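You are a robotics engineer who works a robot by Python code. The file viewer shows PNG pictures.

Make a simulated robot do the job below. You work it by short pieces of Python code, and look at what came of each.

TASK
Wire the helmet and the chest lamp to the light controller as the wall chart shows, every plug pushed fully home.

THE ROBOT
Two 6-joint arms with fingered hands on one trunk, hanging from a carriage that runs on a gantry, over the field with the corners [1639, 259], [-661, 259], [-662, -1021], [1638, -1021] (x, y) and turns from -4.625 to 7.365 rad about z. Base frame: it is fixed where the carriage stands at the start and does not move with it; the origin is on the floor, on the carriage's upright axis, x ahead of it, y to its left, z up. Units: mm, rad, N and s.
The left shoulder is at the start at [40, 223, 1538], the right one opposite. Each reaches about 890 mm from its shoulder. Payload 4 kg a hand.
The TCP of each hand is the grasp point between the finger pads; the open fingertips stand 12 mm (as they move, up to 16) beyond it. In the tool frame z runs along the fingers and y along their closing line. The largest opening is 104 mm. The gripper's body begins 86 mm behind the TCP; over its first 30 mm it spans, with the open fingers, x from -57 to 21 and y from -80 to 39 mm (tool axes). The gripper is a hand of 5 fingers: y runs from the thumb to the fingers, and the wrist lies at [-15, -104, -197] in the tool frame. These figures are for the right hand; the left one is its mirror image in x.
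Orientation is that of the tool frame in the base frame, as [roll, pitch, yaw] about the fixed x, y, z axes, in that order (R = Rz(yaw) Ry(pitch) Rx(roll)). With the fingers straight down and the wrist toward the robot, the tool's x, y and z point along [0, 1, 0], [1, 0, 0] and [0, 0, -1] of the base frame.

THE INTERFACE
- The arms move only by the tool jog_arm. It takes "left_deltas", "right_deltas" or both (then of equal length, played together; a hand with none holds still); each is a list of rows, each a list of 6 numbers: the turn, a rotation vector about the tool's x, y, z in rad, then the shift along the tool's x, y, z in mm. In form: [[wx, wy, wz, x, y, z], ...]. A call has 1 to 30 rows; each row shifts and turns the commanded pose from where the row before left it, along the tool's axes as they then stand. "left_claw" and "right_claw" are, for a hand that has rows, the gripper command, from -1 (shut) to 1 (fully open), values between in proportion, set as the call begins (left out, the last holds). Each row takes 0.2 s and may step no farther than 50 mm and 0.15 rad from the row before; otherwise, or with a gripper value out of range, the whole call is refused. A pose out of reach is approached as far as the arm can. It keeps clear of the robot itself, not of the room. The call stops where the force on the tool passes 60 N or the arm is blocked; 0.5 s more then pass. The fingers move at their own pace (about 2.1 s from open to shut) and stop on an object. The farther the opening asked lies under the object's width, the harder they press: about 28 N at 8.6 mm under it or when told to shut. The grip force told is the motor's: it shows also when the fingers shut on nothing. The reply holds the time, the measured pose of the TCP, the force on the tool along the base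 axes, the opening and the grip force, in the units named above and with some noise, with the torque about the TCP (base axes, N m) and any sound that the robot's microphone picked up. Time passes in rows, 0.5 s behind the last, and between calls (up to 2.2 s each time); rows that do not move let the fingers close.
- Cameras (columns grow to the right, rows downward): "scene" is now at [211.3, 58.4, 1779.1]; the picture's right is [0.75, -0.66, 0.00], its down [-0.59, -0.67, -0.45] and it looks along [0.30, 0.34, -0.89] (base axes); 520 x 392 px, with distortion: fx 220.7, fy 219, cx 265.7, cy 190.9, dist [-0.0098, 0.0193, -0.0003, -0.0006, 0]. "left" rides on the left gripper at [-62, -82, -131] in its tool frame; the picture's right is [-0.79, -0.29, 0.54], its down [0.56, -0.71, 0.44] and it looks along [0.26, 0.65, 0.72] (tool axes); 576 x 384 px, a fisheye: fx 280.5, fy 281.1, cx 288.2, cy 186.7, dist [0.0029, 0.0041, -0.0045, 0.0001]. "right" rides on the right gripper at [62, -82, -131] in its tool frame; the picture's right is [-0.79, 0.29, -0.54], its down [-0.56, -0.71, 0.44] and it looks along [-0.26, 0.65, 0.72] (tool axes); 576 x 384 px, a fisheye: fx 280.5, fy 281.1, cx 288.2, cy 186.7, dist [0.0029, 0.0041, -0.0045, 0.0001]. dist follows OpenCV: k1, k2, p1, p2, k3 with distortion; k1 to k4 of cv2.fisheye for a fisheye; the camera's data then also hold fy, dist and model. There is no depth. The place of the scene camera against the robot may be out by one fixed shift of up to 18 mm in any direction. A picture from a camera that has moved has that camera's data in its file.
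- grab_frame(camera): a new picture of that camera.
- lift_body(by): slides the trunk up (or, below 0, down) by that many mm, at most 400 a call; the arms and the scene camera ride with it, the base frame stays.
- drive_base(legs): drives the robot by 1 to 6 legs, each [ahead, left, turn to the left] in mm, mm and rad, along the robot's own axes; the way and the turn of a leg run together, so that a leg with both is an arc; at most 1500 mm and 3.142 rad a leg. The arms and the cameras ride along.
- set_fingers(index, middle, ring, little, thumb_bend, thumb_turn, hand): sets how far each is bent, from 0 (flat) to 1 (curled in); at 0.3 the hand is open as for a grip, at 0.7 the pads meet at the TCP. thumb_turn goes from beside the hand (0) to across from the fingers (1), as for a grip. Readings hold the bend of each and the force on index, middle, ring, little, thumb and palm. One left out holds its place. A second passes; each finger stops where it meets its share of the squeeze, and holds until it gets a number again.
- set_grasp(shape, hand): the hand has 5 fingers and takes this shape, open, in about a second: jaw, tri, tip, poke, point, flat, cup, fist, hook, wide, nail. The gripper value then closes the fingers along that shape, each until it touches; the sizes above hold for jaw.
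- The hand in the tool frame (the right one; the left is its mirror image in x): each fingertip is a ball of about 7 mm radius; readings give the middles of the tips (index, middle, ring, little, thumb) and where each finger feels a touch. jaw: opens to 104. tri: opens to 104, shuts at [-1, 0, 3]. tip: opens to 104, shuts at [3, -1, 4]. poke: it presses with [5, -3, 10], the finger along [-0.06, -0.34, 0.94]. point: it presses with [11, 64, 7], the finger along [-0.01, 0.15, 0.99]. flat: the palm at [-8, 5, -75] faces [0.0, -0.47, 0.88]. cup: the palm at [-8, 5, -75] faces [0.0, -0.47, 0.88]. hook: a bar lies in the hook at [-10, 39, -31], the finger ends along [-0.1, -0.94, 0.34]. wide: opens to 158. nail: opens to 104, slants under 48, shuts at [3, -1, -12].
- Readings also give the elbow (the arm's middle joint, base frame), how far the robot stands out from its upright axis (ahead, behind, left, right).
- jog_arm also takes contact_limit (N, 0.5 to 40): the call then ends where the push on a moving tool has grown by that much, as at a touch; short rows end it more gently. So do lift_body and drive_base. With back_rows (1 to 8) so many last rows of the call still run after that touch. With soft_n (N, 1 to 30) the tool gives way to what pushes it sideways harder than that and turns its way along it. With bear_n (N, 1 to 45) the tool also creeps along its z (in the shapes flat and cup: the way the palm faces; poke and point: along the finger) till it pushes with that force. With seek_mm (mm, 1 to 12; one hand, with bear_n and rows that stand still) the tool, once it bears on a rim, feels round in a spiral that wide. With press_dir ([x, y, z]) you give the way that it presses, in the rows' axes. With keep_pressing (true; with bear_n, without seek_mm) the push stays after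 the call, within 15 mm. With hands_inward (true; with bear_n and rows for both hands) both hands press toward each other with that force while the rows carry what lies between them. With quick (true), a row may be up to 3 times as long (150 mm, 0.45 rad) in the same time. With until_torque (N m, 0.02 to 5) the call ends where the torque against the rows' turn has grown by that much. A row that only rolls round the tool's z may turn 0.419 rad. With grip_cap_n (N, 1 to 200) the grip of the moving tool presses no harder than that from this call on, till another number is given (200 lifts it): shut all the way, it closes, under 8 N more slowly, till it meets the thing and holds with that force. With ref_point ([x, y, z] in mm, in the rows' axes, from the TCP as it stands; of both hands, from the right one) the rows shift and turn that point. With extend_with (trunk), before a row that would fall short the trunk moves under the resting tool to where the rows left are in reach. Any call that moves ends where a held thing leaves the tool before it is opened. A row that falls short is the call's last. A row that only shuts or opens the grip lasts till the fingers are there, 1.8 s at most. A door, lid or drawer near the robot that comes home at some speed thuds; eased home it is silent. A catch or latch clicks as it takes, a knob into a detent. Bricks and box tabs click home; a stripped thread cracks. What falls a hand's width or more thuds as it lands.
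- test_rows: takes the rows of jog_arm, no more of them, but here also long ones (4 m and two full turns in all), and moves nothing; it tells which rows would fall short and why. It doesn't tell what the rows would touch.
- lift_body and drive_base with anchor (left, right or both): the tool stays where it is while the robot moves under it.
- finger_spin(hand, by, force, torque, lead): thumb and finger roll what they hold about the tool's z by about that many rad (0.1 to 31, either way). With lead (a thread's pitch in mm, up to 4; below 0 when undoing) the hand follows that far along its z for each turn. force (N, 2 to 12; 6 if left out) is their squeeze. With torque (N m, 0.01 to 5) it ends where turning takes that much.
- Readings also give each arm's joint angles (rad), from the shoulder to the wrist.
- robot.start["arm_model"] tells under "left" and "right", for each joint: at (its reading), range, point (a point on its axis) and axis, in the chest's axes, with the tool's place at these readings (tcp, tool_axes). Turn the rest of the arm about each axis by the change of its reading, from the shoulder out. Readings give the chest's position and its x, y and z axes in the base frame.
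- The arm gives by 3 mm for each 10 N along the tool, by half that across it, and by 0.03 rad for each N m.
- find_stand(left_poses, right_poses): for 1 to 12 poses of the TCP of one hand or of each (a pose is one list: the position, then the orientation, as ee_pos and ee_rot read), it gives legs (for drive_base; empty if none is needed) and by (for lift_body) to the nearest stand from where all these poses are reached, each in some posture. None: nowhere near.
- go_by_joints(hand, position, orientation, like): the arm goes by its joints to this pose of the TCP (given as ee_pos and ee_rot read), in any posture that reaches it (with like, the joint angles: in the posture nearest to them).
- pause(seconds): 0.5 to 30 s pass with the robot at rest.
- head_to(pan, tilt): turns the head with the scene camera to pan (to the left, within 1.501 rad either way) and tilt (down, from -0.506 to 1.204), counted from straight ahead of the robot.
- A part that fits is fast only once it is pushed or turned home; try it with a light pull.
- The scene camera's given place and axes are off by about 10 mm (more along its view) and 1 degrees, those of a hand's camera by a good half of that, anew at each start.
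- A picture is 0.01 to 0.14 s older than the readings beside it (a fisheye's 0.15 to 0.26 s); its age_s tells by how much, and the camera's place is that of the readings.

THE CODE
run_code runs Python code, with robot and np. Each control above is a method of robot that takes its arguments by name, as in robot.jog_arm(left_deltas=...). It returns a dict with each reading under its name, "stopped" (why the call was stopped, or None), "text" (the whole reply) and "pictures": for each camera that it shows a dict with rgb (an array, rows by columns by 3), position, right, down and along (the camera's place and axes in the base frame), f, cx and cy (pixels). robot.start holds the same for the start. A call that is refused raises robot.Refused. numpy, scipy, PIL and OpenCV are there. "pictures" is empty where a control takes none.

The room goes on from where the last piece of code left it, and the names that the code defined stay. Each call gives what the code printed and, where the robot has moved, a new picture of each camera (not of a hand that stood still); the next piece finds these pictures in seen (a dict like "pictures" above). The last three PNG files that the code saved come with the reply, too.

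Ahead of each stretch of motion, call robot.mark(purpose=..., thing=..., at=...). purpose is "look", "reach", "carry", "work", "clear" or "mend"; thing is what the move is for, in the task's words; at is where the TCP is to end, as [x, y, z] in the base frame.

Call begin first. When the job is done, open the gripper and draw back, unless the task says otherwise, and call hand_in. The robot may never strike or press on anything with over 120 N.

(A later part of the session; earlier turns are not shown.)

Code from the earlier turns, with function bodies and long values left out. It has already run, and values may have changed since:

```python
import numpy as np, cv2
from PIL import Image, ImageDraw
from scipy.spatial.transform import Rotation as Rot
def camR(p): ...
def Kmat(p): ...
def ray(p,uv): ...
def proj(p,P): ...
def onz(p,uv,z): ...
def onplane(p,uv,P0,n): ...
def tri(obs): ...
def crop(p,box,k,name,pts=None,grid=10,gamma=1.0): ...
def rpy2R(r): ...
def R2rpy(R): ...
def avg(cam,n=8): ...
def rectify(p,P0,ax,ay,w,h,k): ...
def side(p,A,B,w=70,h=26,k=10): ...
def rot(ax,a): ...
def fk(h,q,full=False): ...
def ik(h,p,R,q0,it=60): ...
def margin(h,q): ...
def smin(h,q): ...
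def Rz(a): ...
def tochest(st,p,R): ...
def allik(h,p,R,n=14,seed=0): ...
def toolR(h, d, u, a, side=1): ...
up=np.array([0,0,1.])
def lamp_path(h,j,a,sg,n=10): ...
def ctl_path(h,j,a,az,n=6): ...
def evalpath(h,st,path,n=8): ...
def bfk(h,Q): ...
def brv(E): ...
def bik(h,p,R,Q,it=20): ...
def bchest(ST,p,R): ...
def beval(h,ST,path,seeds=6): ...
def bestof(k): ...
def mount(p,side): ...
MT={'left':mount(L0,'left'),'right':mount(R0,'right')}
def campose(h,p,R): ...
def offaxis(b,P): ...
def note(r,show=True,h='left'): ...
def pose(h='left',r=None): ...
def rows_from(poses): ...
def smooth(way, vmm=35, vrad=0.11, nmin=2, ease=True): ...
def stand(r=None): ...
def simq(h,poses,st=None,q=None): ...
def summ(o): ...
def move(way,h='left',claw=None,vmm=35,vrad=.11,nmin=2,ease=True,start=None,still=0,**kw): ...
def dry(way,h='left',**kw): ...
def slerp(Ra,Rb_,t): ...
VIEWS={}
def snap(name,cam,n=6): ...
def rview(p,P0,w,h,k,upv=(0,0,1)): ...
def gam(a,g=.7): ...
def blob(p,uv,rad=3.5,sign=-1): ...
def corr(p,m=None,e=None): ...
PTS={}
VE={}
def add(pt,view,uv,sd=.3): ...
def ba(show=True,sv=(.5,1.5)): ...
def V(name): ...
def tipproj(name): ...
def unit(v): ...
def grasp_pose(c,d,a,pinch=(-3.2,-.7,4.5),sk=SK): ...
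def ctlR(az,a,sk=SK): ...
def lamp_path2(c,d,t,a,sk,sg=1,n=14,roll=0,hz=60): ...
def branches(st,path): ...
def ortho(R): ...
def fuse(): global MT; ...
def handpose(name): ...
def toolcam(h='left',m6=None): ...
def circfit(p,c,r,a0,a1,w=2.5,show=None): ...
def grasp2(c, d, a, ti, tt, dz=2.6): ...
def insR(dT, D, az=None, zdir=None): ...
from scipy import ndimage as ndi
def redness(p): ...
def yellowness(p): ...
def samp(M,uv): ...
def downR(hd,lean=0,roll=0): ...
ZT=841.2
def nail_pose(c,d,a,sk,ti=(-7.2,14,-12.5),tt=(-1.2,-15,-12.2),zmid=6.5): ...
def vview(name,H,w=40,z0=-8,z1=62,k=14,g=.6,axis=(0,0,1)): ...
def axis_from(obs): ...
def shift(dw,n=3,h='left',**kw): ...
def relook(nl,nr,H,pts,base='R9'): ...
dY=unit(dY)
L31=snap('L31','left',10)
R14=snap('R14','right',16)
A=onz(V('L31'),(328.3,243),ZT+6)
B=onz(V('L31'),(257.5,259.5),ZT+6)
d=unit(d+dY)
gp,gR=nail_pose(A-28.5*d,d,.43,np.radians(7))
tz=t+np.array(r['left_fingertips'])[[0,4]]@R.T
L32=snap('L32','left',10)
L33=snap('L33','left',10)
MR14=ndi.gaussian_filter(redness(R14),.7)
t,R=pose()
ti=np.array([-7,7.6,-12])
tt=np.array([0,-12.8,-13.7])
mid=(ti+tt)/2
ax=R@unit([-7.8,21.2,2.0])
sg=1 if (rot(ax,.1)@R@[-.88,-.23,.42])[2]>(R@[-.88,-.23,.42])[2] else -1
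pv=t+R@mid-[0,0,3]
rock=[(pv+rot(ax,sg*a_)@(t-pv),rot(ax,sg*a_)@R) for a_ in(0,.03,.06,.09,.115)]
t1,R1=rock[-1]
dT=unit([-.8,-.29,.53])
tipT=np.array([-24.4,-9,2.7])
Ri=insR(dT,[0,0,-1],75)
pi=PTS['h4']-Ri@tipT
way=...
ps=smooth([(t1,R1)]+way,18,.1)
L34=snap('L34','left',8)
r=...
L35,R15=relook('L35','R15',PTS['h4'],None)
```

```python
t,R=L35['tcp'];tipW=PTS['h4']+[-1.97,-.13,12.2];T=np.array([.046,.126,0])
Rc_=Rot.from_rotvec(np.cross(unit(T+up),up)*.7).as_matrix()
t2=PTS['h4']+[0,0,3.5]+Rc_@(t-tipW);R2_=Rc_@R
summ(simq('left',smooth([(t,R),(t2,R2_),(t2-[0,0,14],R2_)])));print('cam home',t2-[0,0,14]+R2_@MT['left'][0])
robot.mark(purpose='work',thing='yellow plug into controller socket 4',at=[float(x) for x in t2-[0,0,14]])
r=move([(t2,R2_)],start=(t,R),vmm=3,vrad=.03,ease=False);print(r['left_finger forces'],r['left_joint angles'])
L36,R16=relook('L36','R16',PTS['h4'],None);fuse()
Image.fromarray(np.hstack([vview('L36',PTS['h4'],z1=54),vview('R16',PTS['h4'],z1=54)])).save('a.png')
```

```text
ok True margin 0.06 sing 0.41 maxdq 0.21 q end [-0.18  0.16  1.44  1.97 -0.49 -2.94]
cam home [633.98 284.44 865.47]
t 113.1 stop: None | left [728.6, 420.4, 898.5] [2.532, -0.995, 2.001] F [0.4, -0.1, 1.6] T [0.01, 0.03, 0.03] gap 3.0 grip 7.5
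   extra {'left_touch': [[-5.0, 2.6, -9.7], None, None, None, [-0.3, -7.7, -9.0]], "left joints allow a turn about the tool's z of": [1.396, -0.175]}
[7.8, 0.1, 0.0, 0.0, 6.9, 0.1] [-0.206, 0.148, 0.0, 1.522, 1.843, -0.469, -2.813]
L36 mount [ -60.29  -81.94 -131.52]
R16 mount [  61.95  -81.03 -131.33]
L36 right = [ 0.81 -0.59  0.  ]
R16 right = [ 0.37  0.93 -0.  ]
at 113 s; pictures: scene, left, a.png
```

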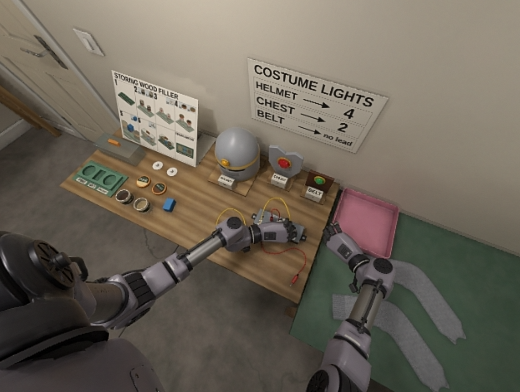

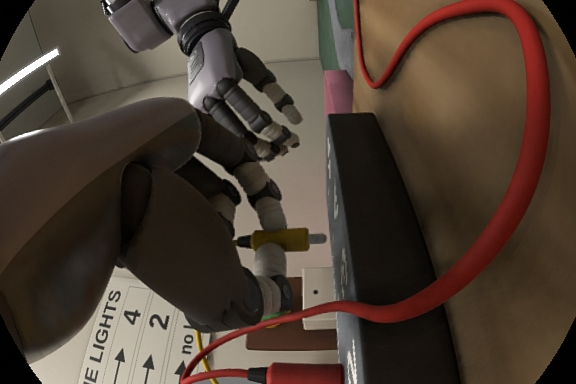

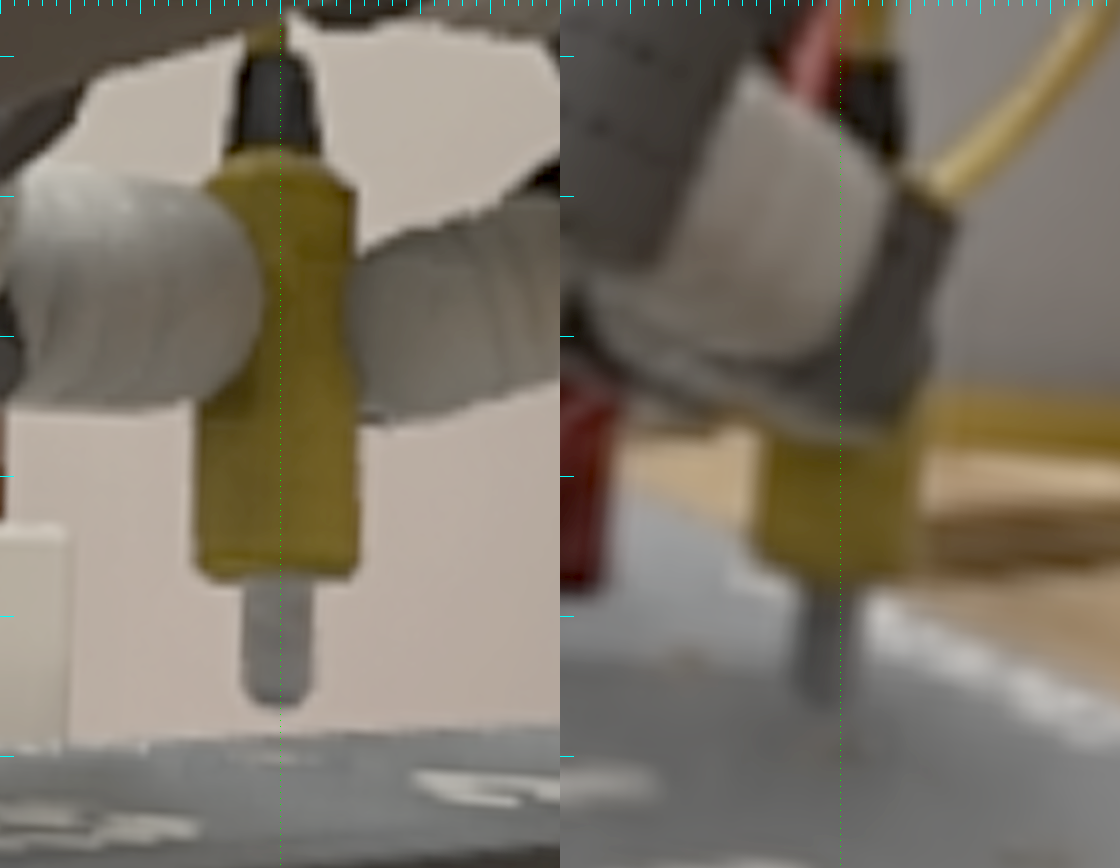

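```python
t,R=pose();u=np.array([.59,.81,0])
pts=[t,t+u*1.0+[0,0,-1.5],t+u*1.0+[0,0,-3],t+u*.9+[0,0,-4.5],t+u*.7+[0,0,-6],t+u*.1+[0,0,-7],t-u*.6+[0,0,-8],t-u*1.2+[0,0,-9],t-u*1.3+[0,0,-10]]
r=note(robot.jog_arm(left_deltas=rows_from([(p,R) for p in pts]),contact_limit=7));print(r['left_finger forces'],r['left_joint angles'],r['chest position'])
L37,R17=relook('L37','R17',PTS['h4'],None);fuse()
Image.fromarray(np.hstack([vview('L37',PTS['h4'],z1=54),vview('R17',PTS['h4'],z1=54)])).save('a.png')
```

```text
t 114.9 stop: None | left [729.1, 420.0, 890.9] [2.529, -0.994, 2.002] F [0.7, 0.2, 6.5] T [-0.04, -0.01, 0.0] gap 2.1 grip 16.3
   extra {'left_touch': [[-3.4, 3.3, -7.9], None, None, None, [0.7, -6.9, -7.6]], "left joints allow a turn about the tool's z of": [1.396, 0.0]}
[16.9, 0.0, 0.0, 0.0, 14.6, 0.1] [-0.194, 0.152, 0.0, 1.477, 1.909, -0.483, -2.882] [720.9, -94.1, 1472.3]
L37 mount [ -61.06  -81.9  -131.7 ]
R17 mount [  62.02  -81.05 -131.26]
L37 right = [ 0.81 -0.58  0.  ]
R17 right = [ 0.37  0.93 -0.  ]
at 115 s; pictures: scene, left, a.png
```

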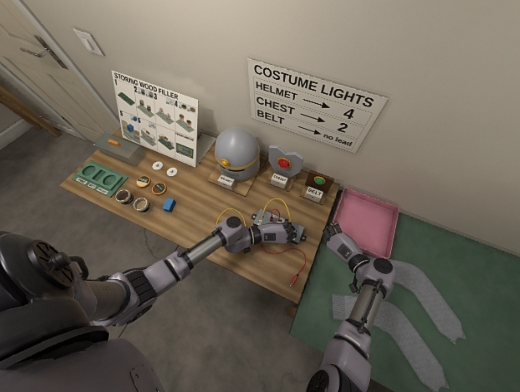

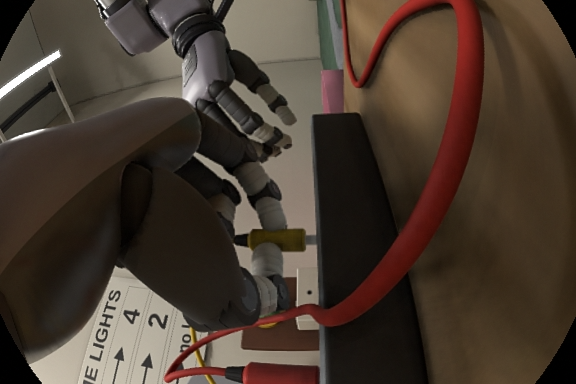

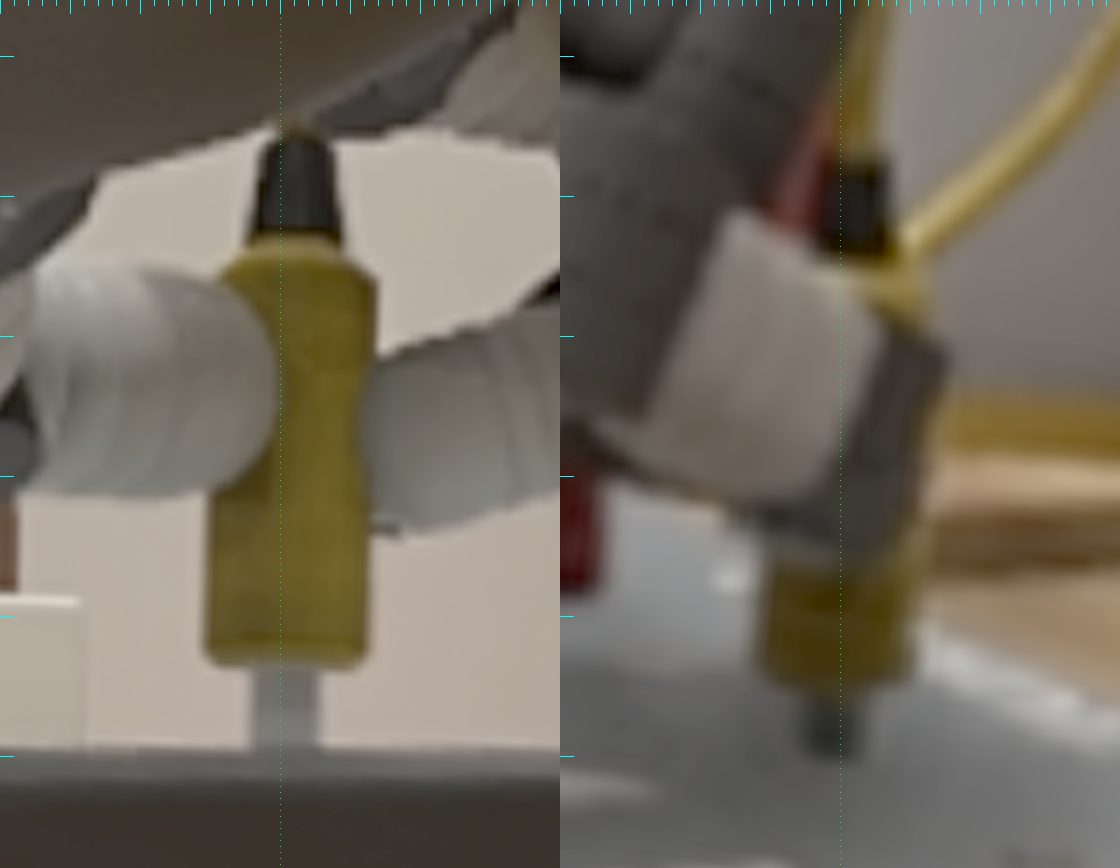

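```python
t,R=pose()
rows=[[0,0,0,*(R.T@[-.7,.4,-.8])]]+[[0,0,0,*(R.T@[0,0,-1.1])]]*7
r=note(robot.jog_arm(left_deltas=rows,contact_limit=10));print(r['left_finger forces'],r['left_joint angles'],r['chest position'])
L38,R18=relook('L38','R18',PTS['h4'],None);fuse()
Image.fromarray(np.hstack([vview('L38',PTS['h4'],z1=54),vview('R18',PTS['h4'],z1=54)])).save('a.png')
```

```text
t 117.5 stop: stopped in row 8 (left hand): the force on the tool changed by as much as was asked; the commanded pose now lies on the row's line, as far along as the tool got | left [727.5, 421.1, 887.7] [2.518, -0.996, 2.009] F [1.6, -0.8, 4.0] T [-0.02, 0.02, -0.01] gap 1.4 grip 16.1
   extra {'left_touch': [[-3.6, 2.1, -8.1], None, None, None, [1.9, -6.4, -8.8]], "left joints allow a turn about the tool's z of": [1.396, 0.0], 'stopped in row 8 (left hand)': "the force on the tool changed by as much as was asked; the commanded pose now lies on the row's line, as far along as the tool got"}
[17.6, 0.1, 0.0, 0.0, 15.9, 0.0] [-0.182, 0.159, 0.0, 1.443, 1.97, -0.499, -2.937] [720.9, -94.3, 1472.1]
L38 mount [ -62.38  -81.87 -131.75]
R18 mount [  61.15  -81.76 -131.87]
L38 right = [ 0.8  -0.59  0.  ]
R18 right = [ 0.37  0.93 -0.  ]
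at 117 s; pictures: scene, left, a.png
```

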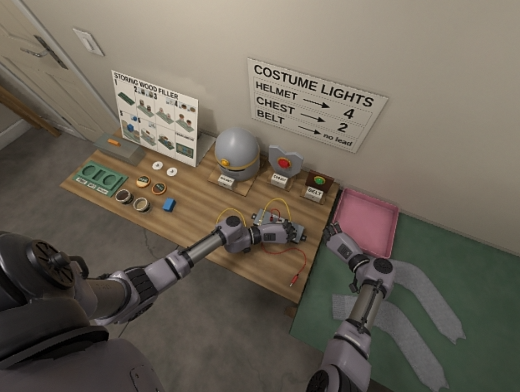

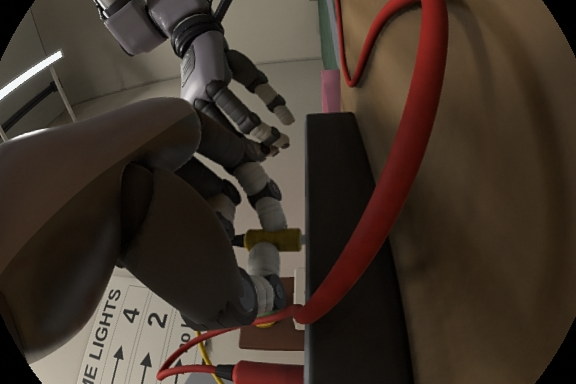

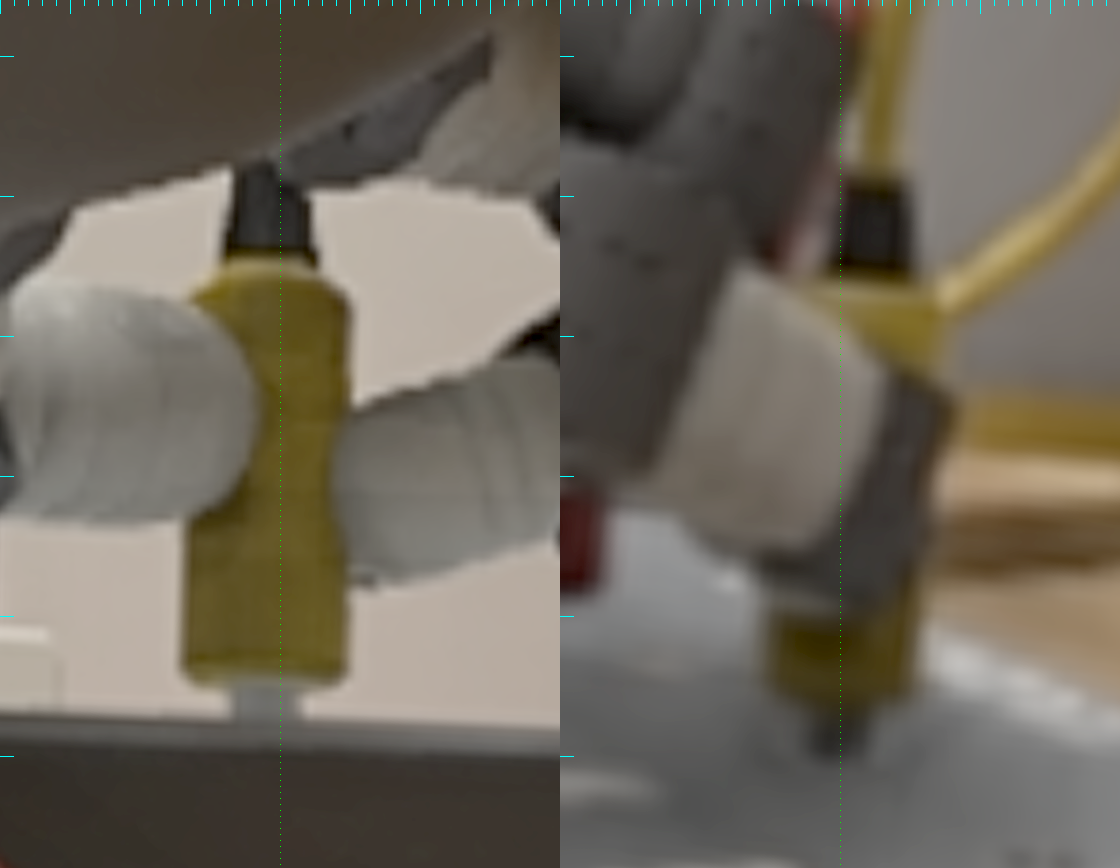

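```python
for v in('L28','L29','L35','L36','L37','L38'):
    t,R=VIEWS[v]['tcp'];H=PTS['h2'] if v in('L28','L29') else PTS['h4'];w=t+VIEWS[v]['tips'][[0,4]]@R.T-H;print(v,w[0],w[1],'mid',w.mean(0),'cam',t+R@MT['left'][0])
crop(L38,(200,200,380,384),6,'a.png',gamma=.6)
crop(R18,(240,0,380,110),8,'b.png',gamma=.65)
```

```text
L28 [ 9.37 -4.97 21.87] [-9.16  1.84 24.81] mid [ 0.11 -1.56 23.34] cam [553.8  293.36 885.25]
L29 [ 9.58 -3.39 15.62] [-9.59  3.22 18.99] mid [-0.   -0.09 17.31] cam [553.5  294.68 878.97]
L35 [ 7.99 -2.38 40.13] [-13.23   1.89  40.61] mid [-2.62 -0.24 40.37] cam [632.41 285.43 902.13]
L36 [ 9.56 -4.35 31.51] [-11.66  -0.11  31.74] mid [-1.05 -2.23 31.63] cam [634.39 284.65 880.5 ]
L37 [10.13 -5.05 23.68] [-10.28  -0.92  24.9 ] mid [-0.07 -2.98 24.29] cam [634.81 284.12 872.48]
L38 [ 8.55 -4.25 20.02] [-11.19   0.58  22.83] mid [-1.32 -1.84 21.43] cam [633.15 285.17 867.72]
at 117 s; pictures: a.png, b.png
```

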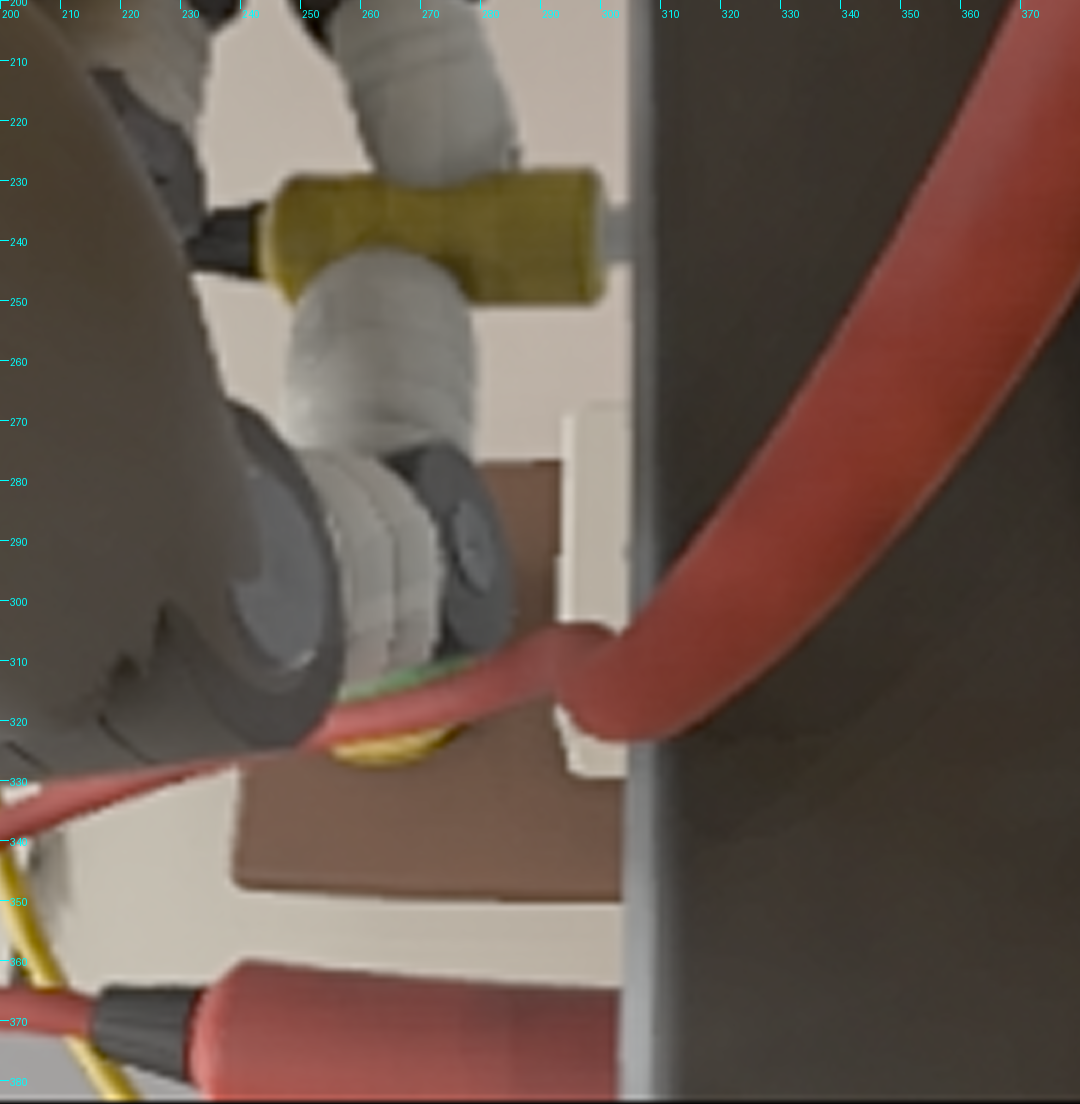

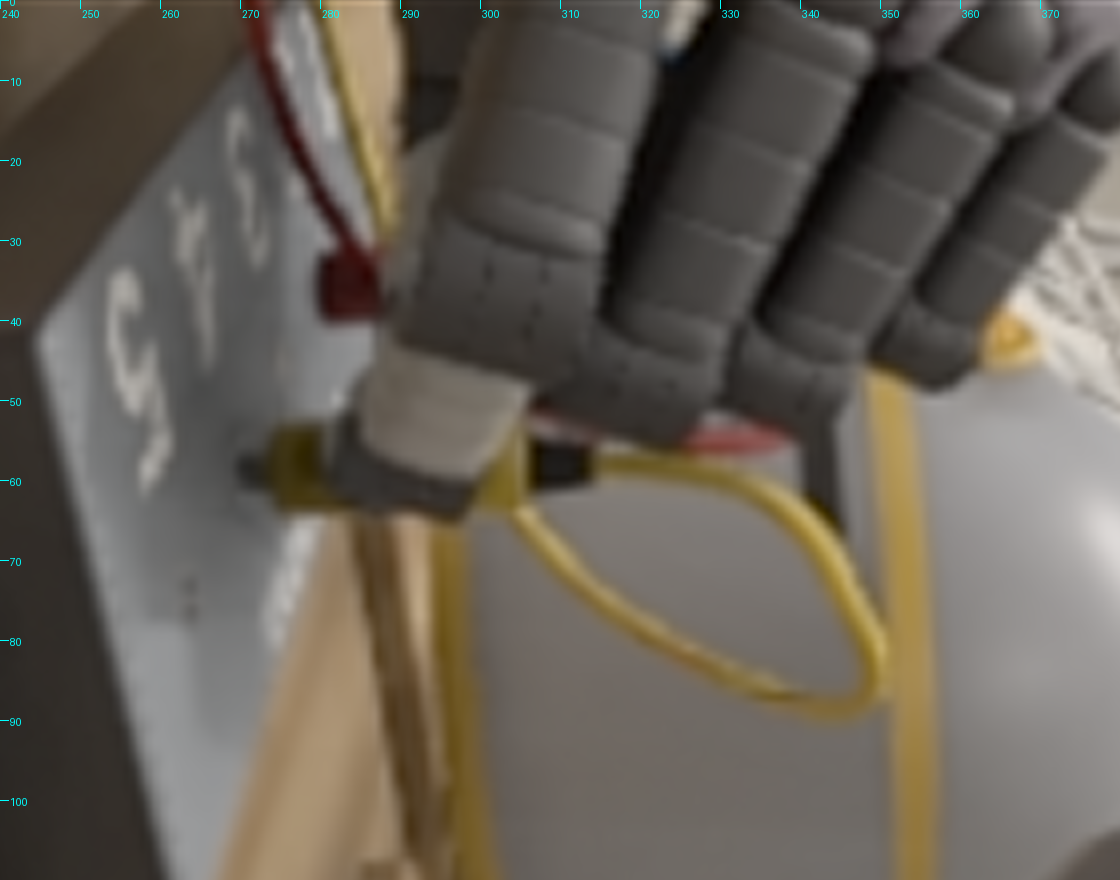

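```python
t,R=pose()
robot.mark(purpose='mend',thing='yellow plug in socket 4 (centre the grip)',at=[float(x) for x in t+[1,4,3]])
r=note(robot.jog_arm(left_deltas=[[0,0,0,*(R.T@[0,0,1.5])]]+[[0]*6]*2,left_claw=-.62));print(r['left_finger forces'],r['left_fingertips'])
L39,R19=relook('L39','R19',PTS['h4'],None);fuse()
Image.fromarray(np.hstack([vview('L39',PTS['h4'],z1=54),vview('R19',PTS['h4'],z1=54)])).save('a.png')
t,R=L39['tcp'];print(t+L39['tips'][[0,4]]@R.T-PTS['h4'])
```

```text
t 118.4 stop: None | left [726.2, 419.3, 888.8] [2.531, -0.993, 1.997] F [0.5, -1.0, -0.1] T [0.03, 0.04, 0.03] gap 18.8 grip 0.0
   extra {'left_mean force': [0.55, 0.29, 0.63], 'right_mean force': [0.01, -0.1, 0.11], "left joints allow a turn about the tool's z of": [1.396, 0.0]}
[0.0, 0.1, 0.0, 0.0, 0.1, 0.1] [[-6.6, 17.3, -11.9], [10.0, -3.8, -47.4], [26.0, -7.2, -55.4], [41.6, -9.7, -62.4], [-0.1, -18.9, -12.5]]
L39 mount [ -63.57  -82.76 -129.99]
R19 mount [  61.12  -81.96 -131.88]
L39 right = [ 0.8 -0.6  0. ]
R19 right = [ 0.37  0.93 -0.  ]
[[ 16.44  -7.31  23.  ]
 [-19.37  -1.04  17.38]]
at 118 s; pictures: scene, left, a.png
```

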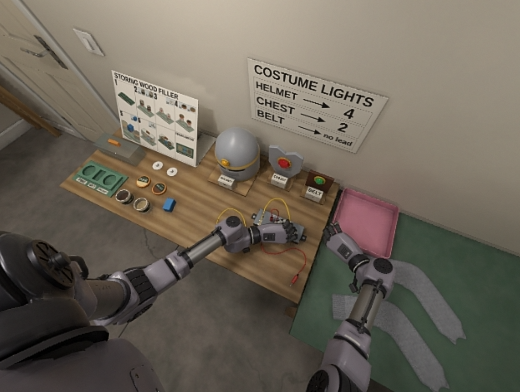

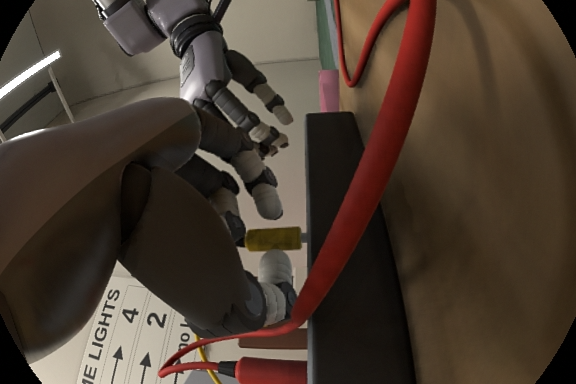

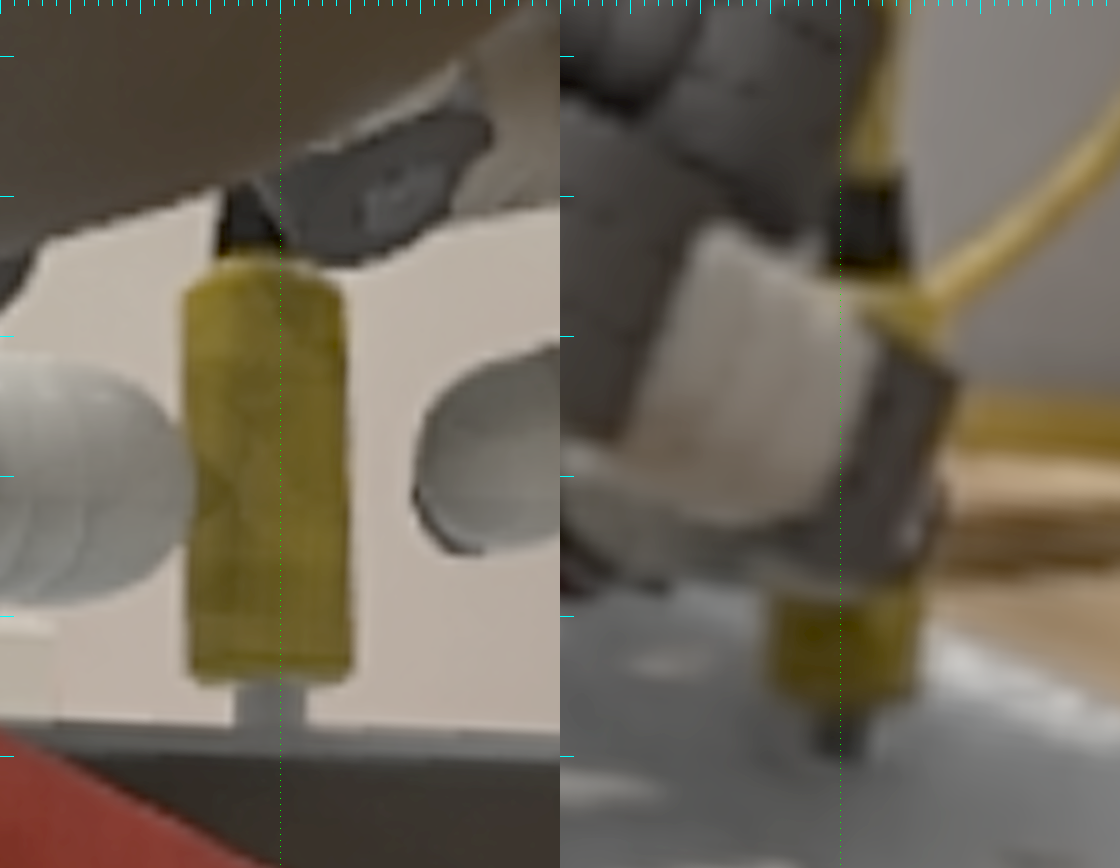

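```python
t,R=L39['tcp'];cm=np.array([-2.75,-2.6,-12.5]);cur=t+R@cm+[.6,.7,0];print(cur-PTS['h4'])
ax=R@unit([-7.8,21.2,2.0]);Rn=rot(ax,.05)@R
if Rn[2,2]>R[2,2]: Rn=rot(ax,-.05)@R
dw=PTS['h4']+[0,2.0,25.5]-cur;t2=t+R@cm+dw-Rn@cm;print(dw)
summ(simq('left',smooth([(t,R),(t2,Rn),(t2-[0,0,11],Rn)])))
r=move([(t2,Rn)],start=(t,R),vmm=3,vrad=.03,ease=False)
L40,R20=relook('L40','R20',PTS['h4'],None);fuse()
Image.fromarray(np.hstack([vview('L40',PTS['h4'],z1=54),vview('R20',PTS['h4'],z1=54)])).save('b.png');print(r['left_finger forces'])
r=note(robot.jog_arm(left_deltas=[[0]*6]*4,left_claw=-1,grip_cap_n=20));print(r['left_finger forces'],r['left_fingertips'])
L41,R21=relook('L41','R21',PTS['h4'],None);fuse()
Image.fromarray(np.hstack([vview('L41',PTS['h4'],z1=54),vview('R21',PTS['h4'],z1=54)])).save('a.png')
t,R=L41['tcp'];print(t+L41['tips'][[0,4]]@R.T-PTS['h4'])
```

```text
[-2.77 -3.26 20.26]
[2.77 5.26 5.24]
ok True margin 0.1 sing 0.42 maxdq 0.14 q end [-0.17  0.14  1.46  1.8  -0.48 -2.76]
t 119.4 stop: None | left [728.2, 424.5, 892.2] [2.583, -0.955, 1.963] F [0.2, 0.0, 0.5] T [-0.03, -0.01, -0.03] gap 20.2 grip 0.2
   extra {"left joints allow a turn about the tool's z of": [1.396, -0.175]}
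L40 mount [ -62.64  -80.7  -130.33]
R20 mount [  61.14  -81.86 -131.88]
L40 right = [ 0.81 -0.59  0.  ]
R20 right = [ 0.37  0.93 -0.  ]
[0.0, 0.0, 0.1, 0.0, 0.0, 0.1]
t 121.5 stop: None | left [729.4, 424.0, 891.5] [2.579, -0.955, 1.965] F [0.3, 0.0, 0.9] T [0.02, -0.05, 0.02] gap 4.2 grip 16.9
   extra {'left_mean force': [0.16, -0.12, -0.08], 'left_touch': [[-4.4, 3.0, -11.2], None, None, None, [-1.2, -8.3, -11.8]], 'right_mean force': [0.12, -0.06, 0.11], "left joints allow a turn about the tool's z of": [1.396, -0.175]}
[15.1, 0.0, 0.0, 0.0, 15.0, 0.1] [[-5.9, 4.8, -12.6], [9.9, -2.5, -56.6], [26.8, -5.9, -64.7], [42.9, -8.6, -68.9], [1.3, -13.1, -13.4]]
L41 mount [ -61.72  -80.17 -130.54]
R21 mount [  61.18  -81.87 -131.74]
L41 right = [ 0.81 -0.59  0.  ]
R21 right = [ 0.37  0.93 -0.  ]
[[  8.6   -1.4   24.42]
 [-10.16   3.14  25.18]]
at 122 s; pictures: scene, left, b.png, a.png
```

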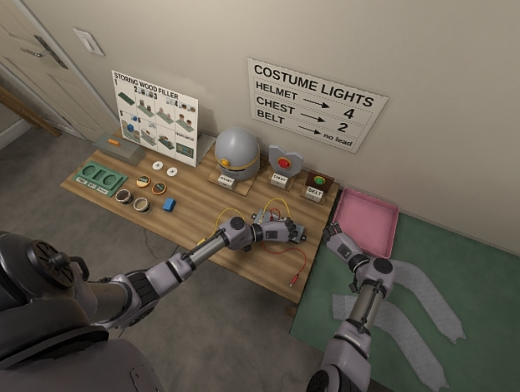

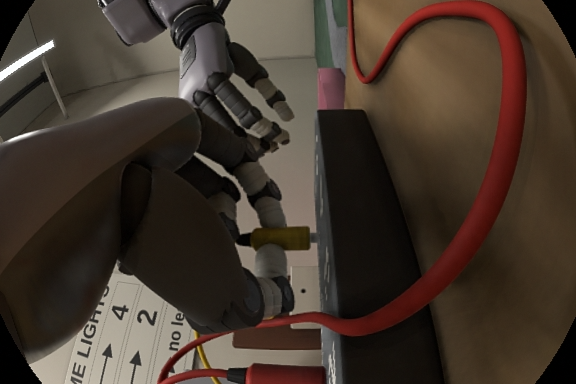

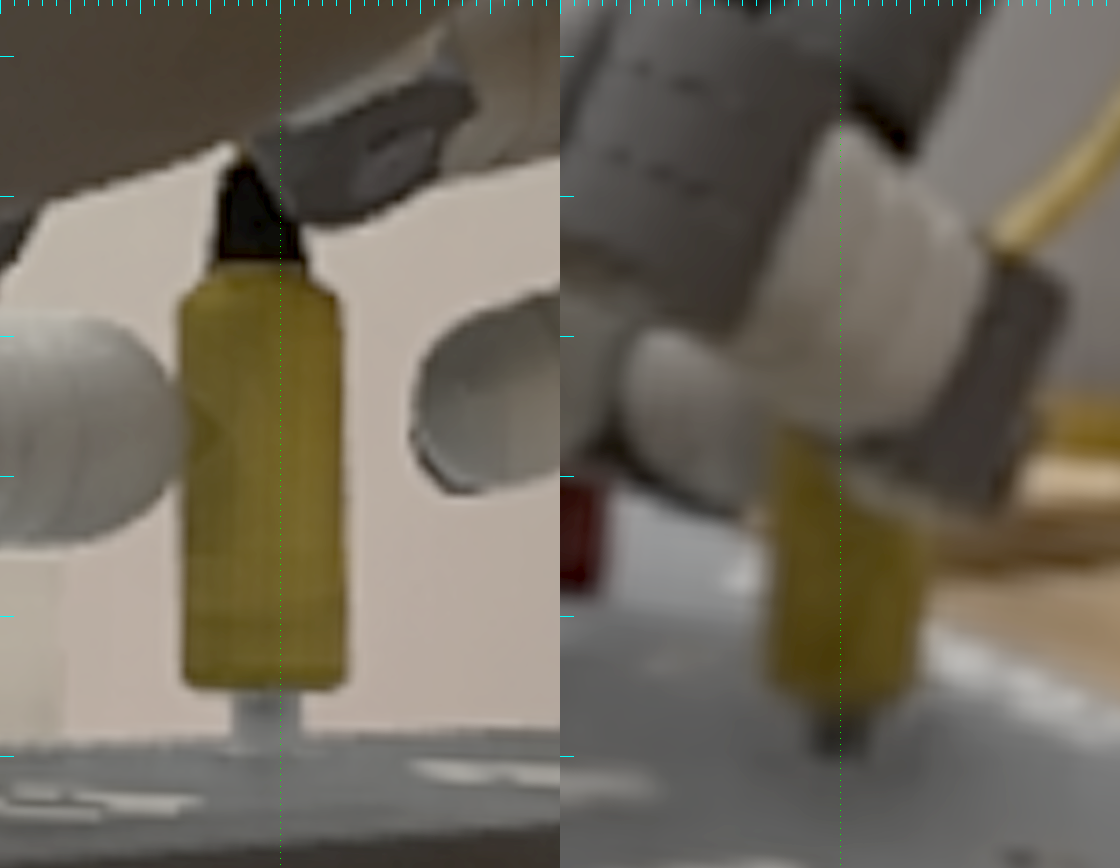

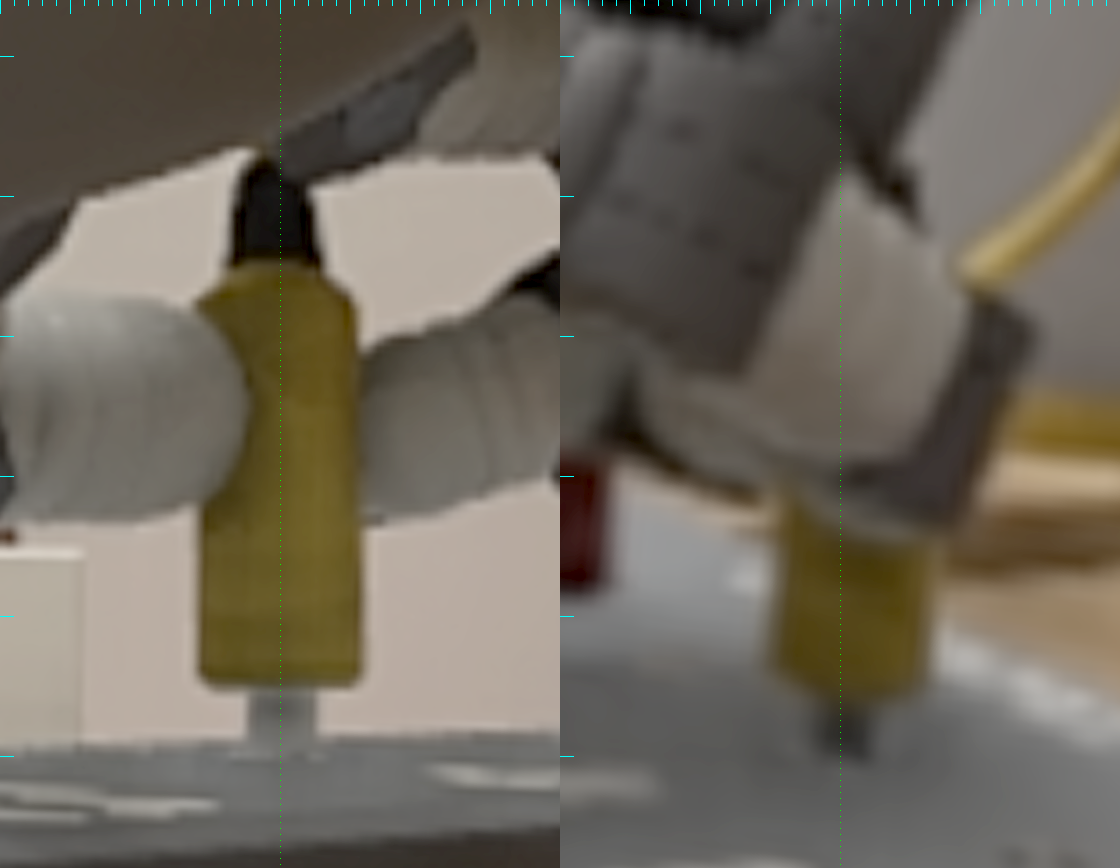

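```python
t,R=pose();u=unit([.5,.87,0])
robot.mark(purpose='work',thing='yellow plug into controller socket 4',at=[float(x) for x in t-2*u-[0,0,4.5]])
pts=[t,t-u*1.1,t-u*2.1-[0,0,.5]]+[t-u*(2.1+.1*i)-[0,0,.5+1.1*i] for i in range(1,10)]
r=note(robot.jog_arm(left_deltas=rows_from([(p,R) for p in pts]),contact_limit=17));print(r['left_finger forces'],r['left_joint angles'])
L42,R22=relook('L42','R22',PTS['h4'],None);fuse()
Image.fromarray(np.hstack([vview('L42',PTS['h4'],z1=54),vview('R22',PTS['h4'],z1=54)])).save('a.png')
```

```text
t 124.0 stop: None | left [730.1, 425.1, 888.1] [2.568, -0.954, 1.973] F [2.3, -2.5, 14.5] T [-0.2, -0.02, 0.04] gap 3.7 grip 19.9
   extra {'left_touch': [[-5.3, 2.9, -10.8], None, None, None, [2.7, -6.1, -13.1]], "left joints allow a turn about the tool's z of": [1.396, -0.175]}
[21.2, 0.1, 0.0, 0.0, 19.8, 0.1] [-0.182, 0.136, 0.0, 1.487, 1.784, -0.471, -2.742]
L42 mount [ -62.81  -80.59 -131.8 ]
R22 mount [  61.41  -81.65 -131.37]
L42 right = [ 0.81 -0.59  0.  ]
R22 right = [ 0.37  0.93 -0.  ]
at 124 s; pictures: scene, left, a.png
```

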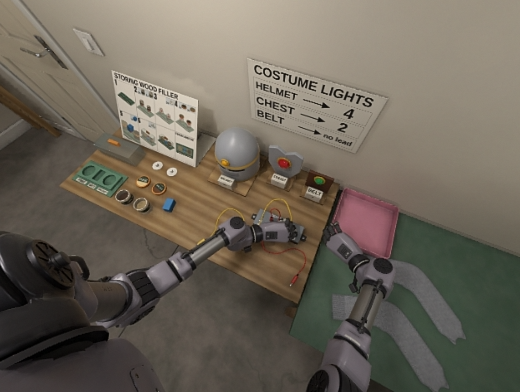

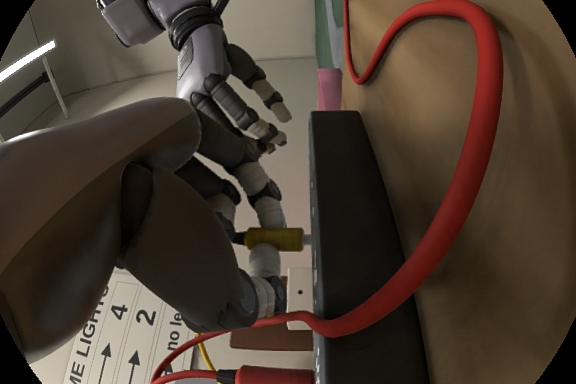

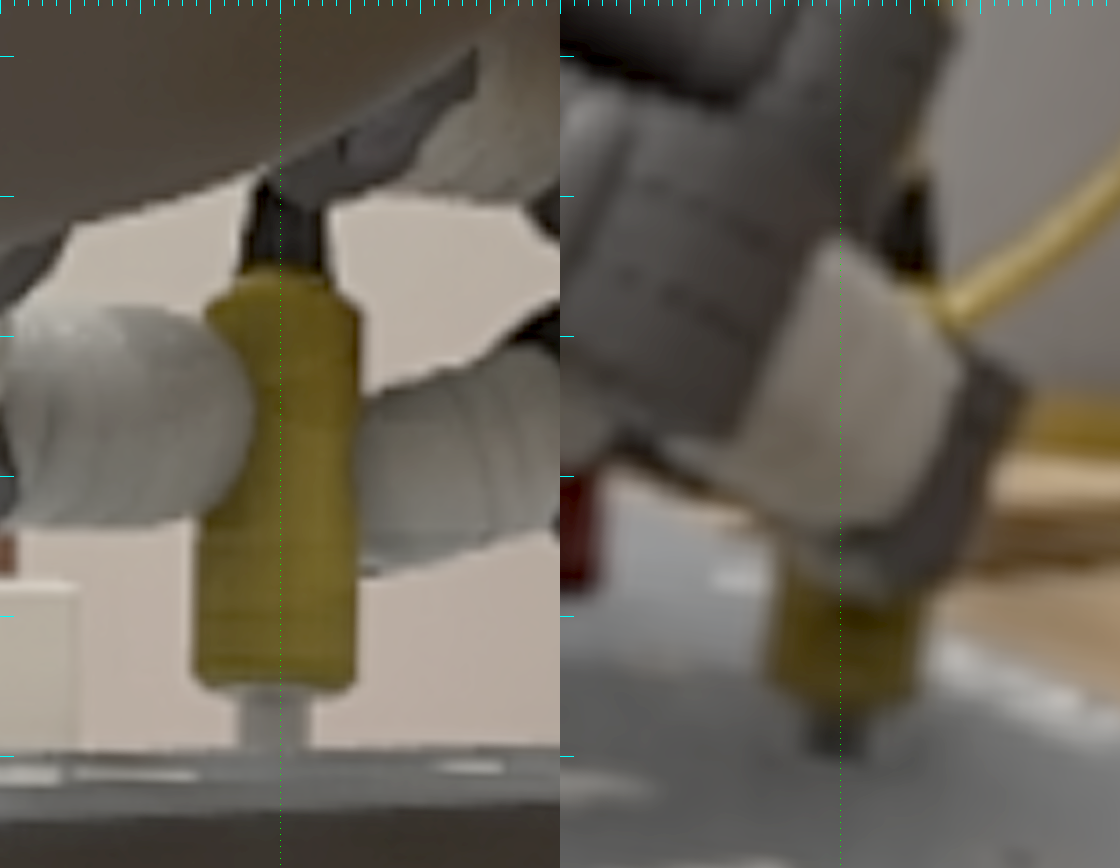

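```python
t,R=pose();u=unit([.5,.87,0])
r=note(robot.jog_arm(left_deltas=[[0,0,0,*(R.T@(-u*.6))]]*6+[[0]*6]*2));print(r['left_finger forces'],r['left_joint angles'])
L43,R23=relook('L43','R23',PTS['h4'],None);fuse()
Image.fromarray(np.hstack([vview('L43',PTS['h4'],z1=54),vview('R23',PTS['h4'],z1=54)])).save('a.png')
```

```text
t 125.7 stop: None | left [729.5, 422.1, 885.8] [2.567, -0.952, 1.974] F [2.9, -1.0, 12.3] T [-0.09, -0.04, 0.01] gap 3.7 grip 20.3
   extra {'left_mean force': [3.93, -0.61, 11.22], 'left_touch': [[-4.2, 2.6, -11.1], None, None, None, [2.0, -7.1, -12.6]], 'right_mean force': [-0.03, -0.02, 0.35], "left joints allow a turn about the tool's z of": [1.396, -0.175]}
[21.1, 0.0, 0.0, 0.0, 18.3, 0.0] [-0.188, 0.138, 0.0, 1.491, 1.792, -0.471, -2.749]
L43 mount [ -61.49  -80.31 -132.69]
R23 mount [  61.92  -82.19 -130.87]
L43 right = [ 0.82 -0.58  0.  ]
R23 right = [ 0.37  0.93 -0.  ]
at 126 s; pictures: scene, a.png
```

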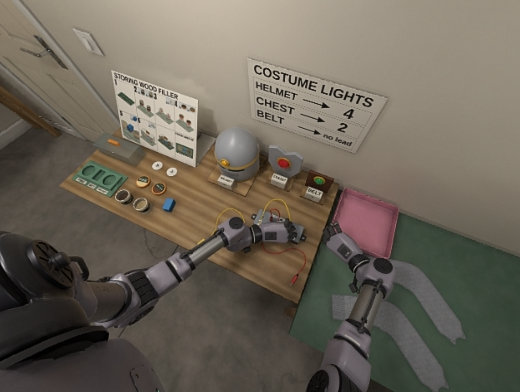

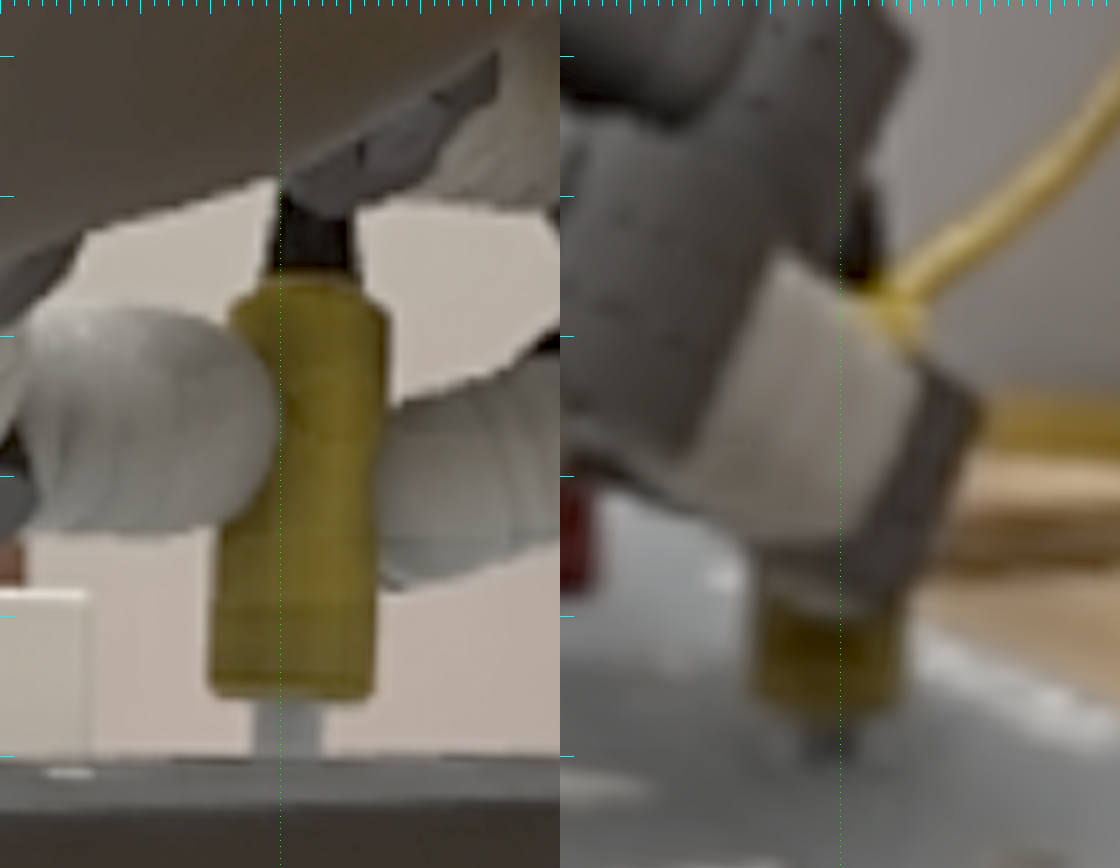

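```python
t,R=pose();T=np.array([.069,.025,0]);H=PTS['h4']+[0,0,4]
ps=[(t,R)]
for i in range(1,8):
    Rc_=Rot.from_rotvec(np.cross(unit(T+up),up)*min(1,i/3)).as_matrix();k=max(0,i-2)
    ps.append((H+Rc_@(t-H)+np.array([0.05,-.38,-1.05])*k,Rc_@R))
summ(simq('left',ps))
r=note(robot.jog_arm(left_deltas=rows_from(ps)+[[0]*6]*2));print(r['left_finger forces'],r['left_joint angles'])
L44,R24=relook('L44','R24',PTS['h4'],None);fuse()
Image.fromarray(np.hstack([vview('L44',PTS['h4'],z1=54),vview('R24',PTS['h4'],z1=54)])).save('a.png')
```

```text
ok False margin 0.0 sing 0.42 maxdq 0.10 q end [-0.16  0.18  1.37  2.11 -0.54 -3.  ]
t 127.6 stop: None | left [729.3, 419.4, 882.9] [2.44, -0.944, 2.073] F [2.1, 1.1, 11.8] T [-0.11, -0.04, 0.02] gap 3.3 grip 20.0
   extra {'left_mean force': [2.57, 0.92, 12.52], 'left_touch': [[-4.0, 3.7, -10.2], None, None, None, [1.6, -5.8, -12.4]], 'right_mean force': [-0.53, 0.05, 0.07], "left joints allow a turn about the tool's z of": [1.571, 0.0], 'heard': 'snap'}
[19.4, 0.0, 0.0, 0.0, 18.7, 0.1] [-0.162, 0.176, 0.0, 1.375, 2.107, -0.546, -3.004]
L44 mount [ -61.34  -82.46 -131.23]
R24 mount [  61.92  -82.19 -130.87]
L44 right = [ 0.82 -0.58  0.  ]
R24 right = [ 0.37  0.93 -0.  ]
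at 128 s; pictures: scene, left, a.png
```

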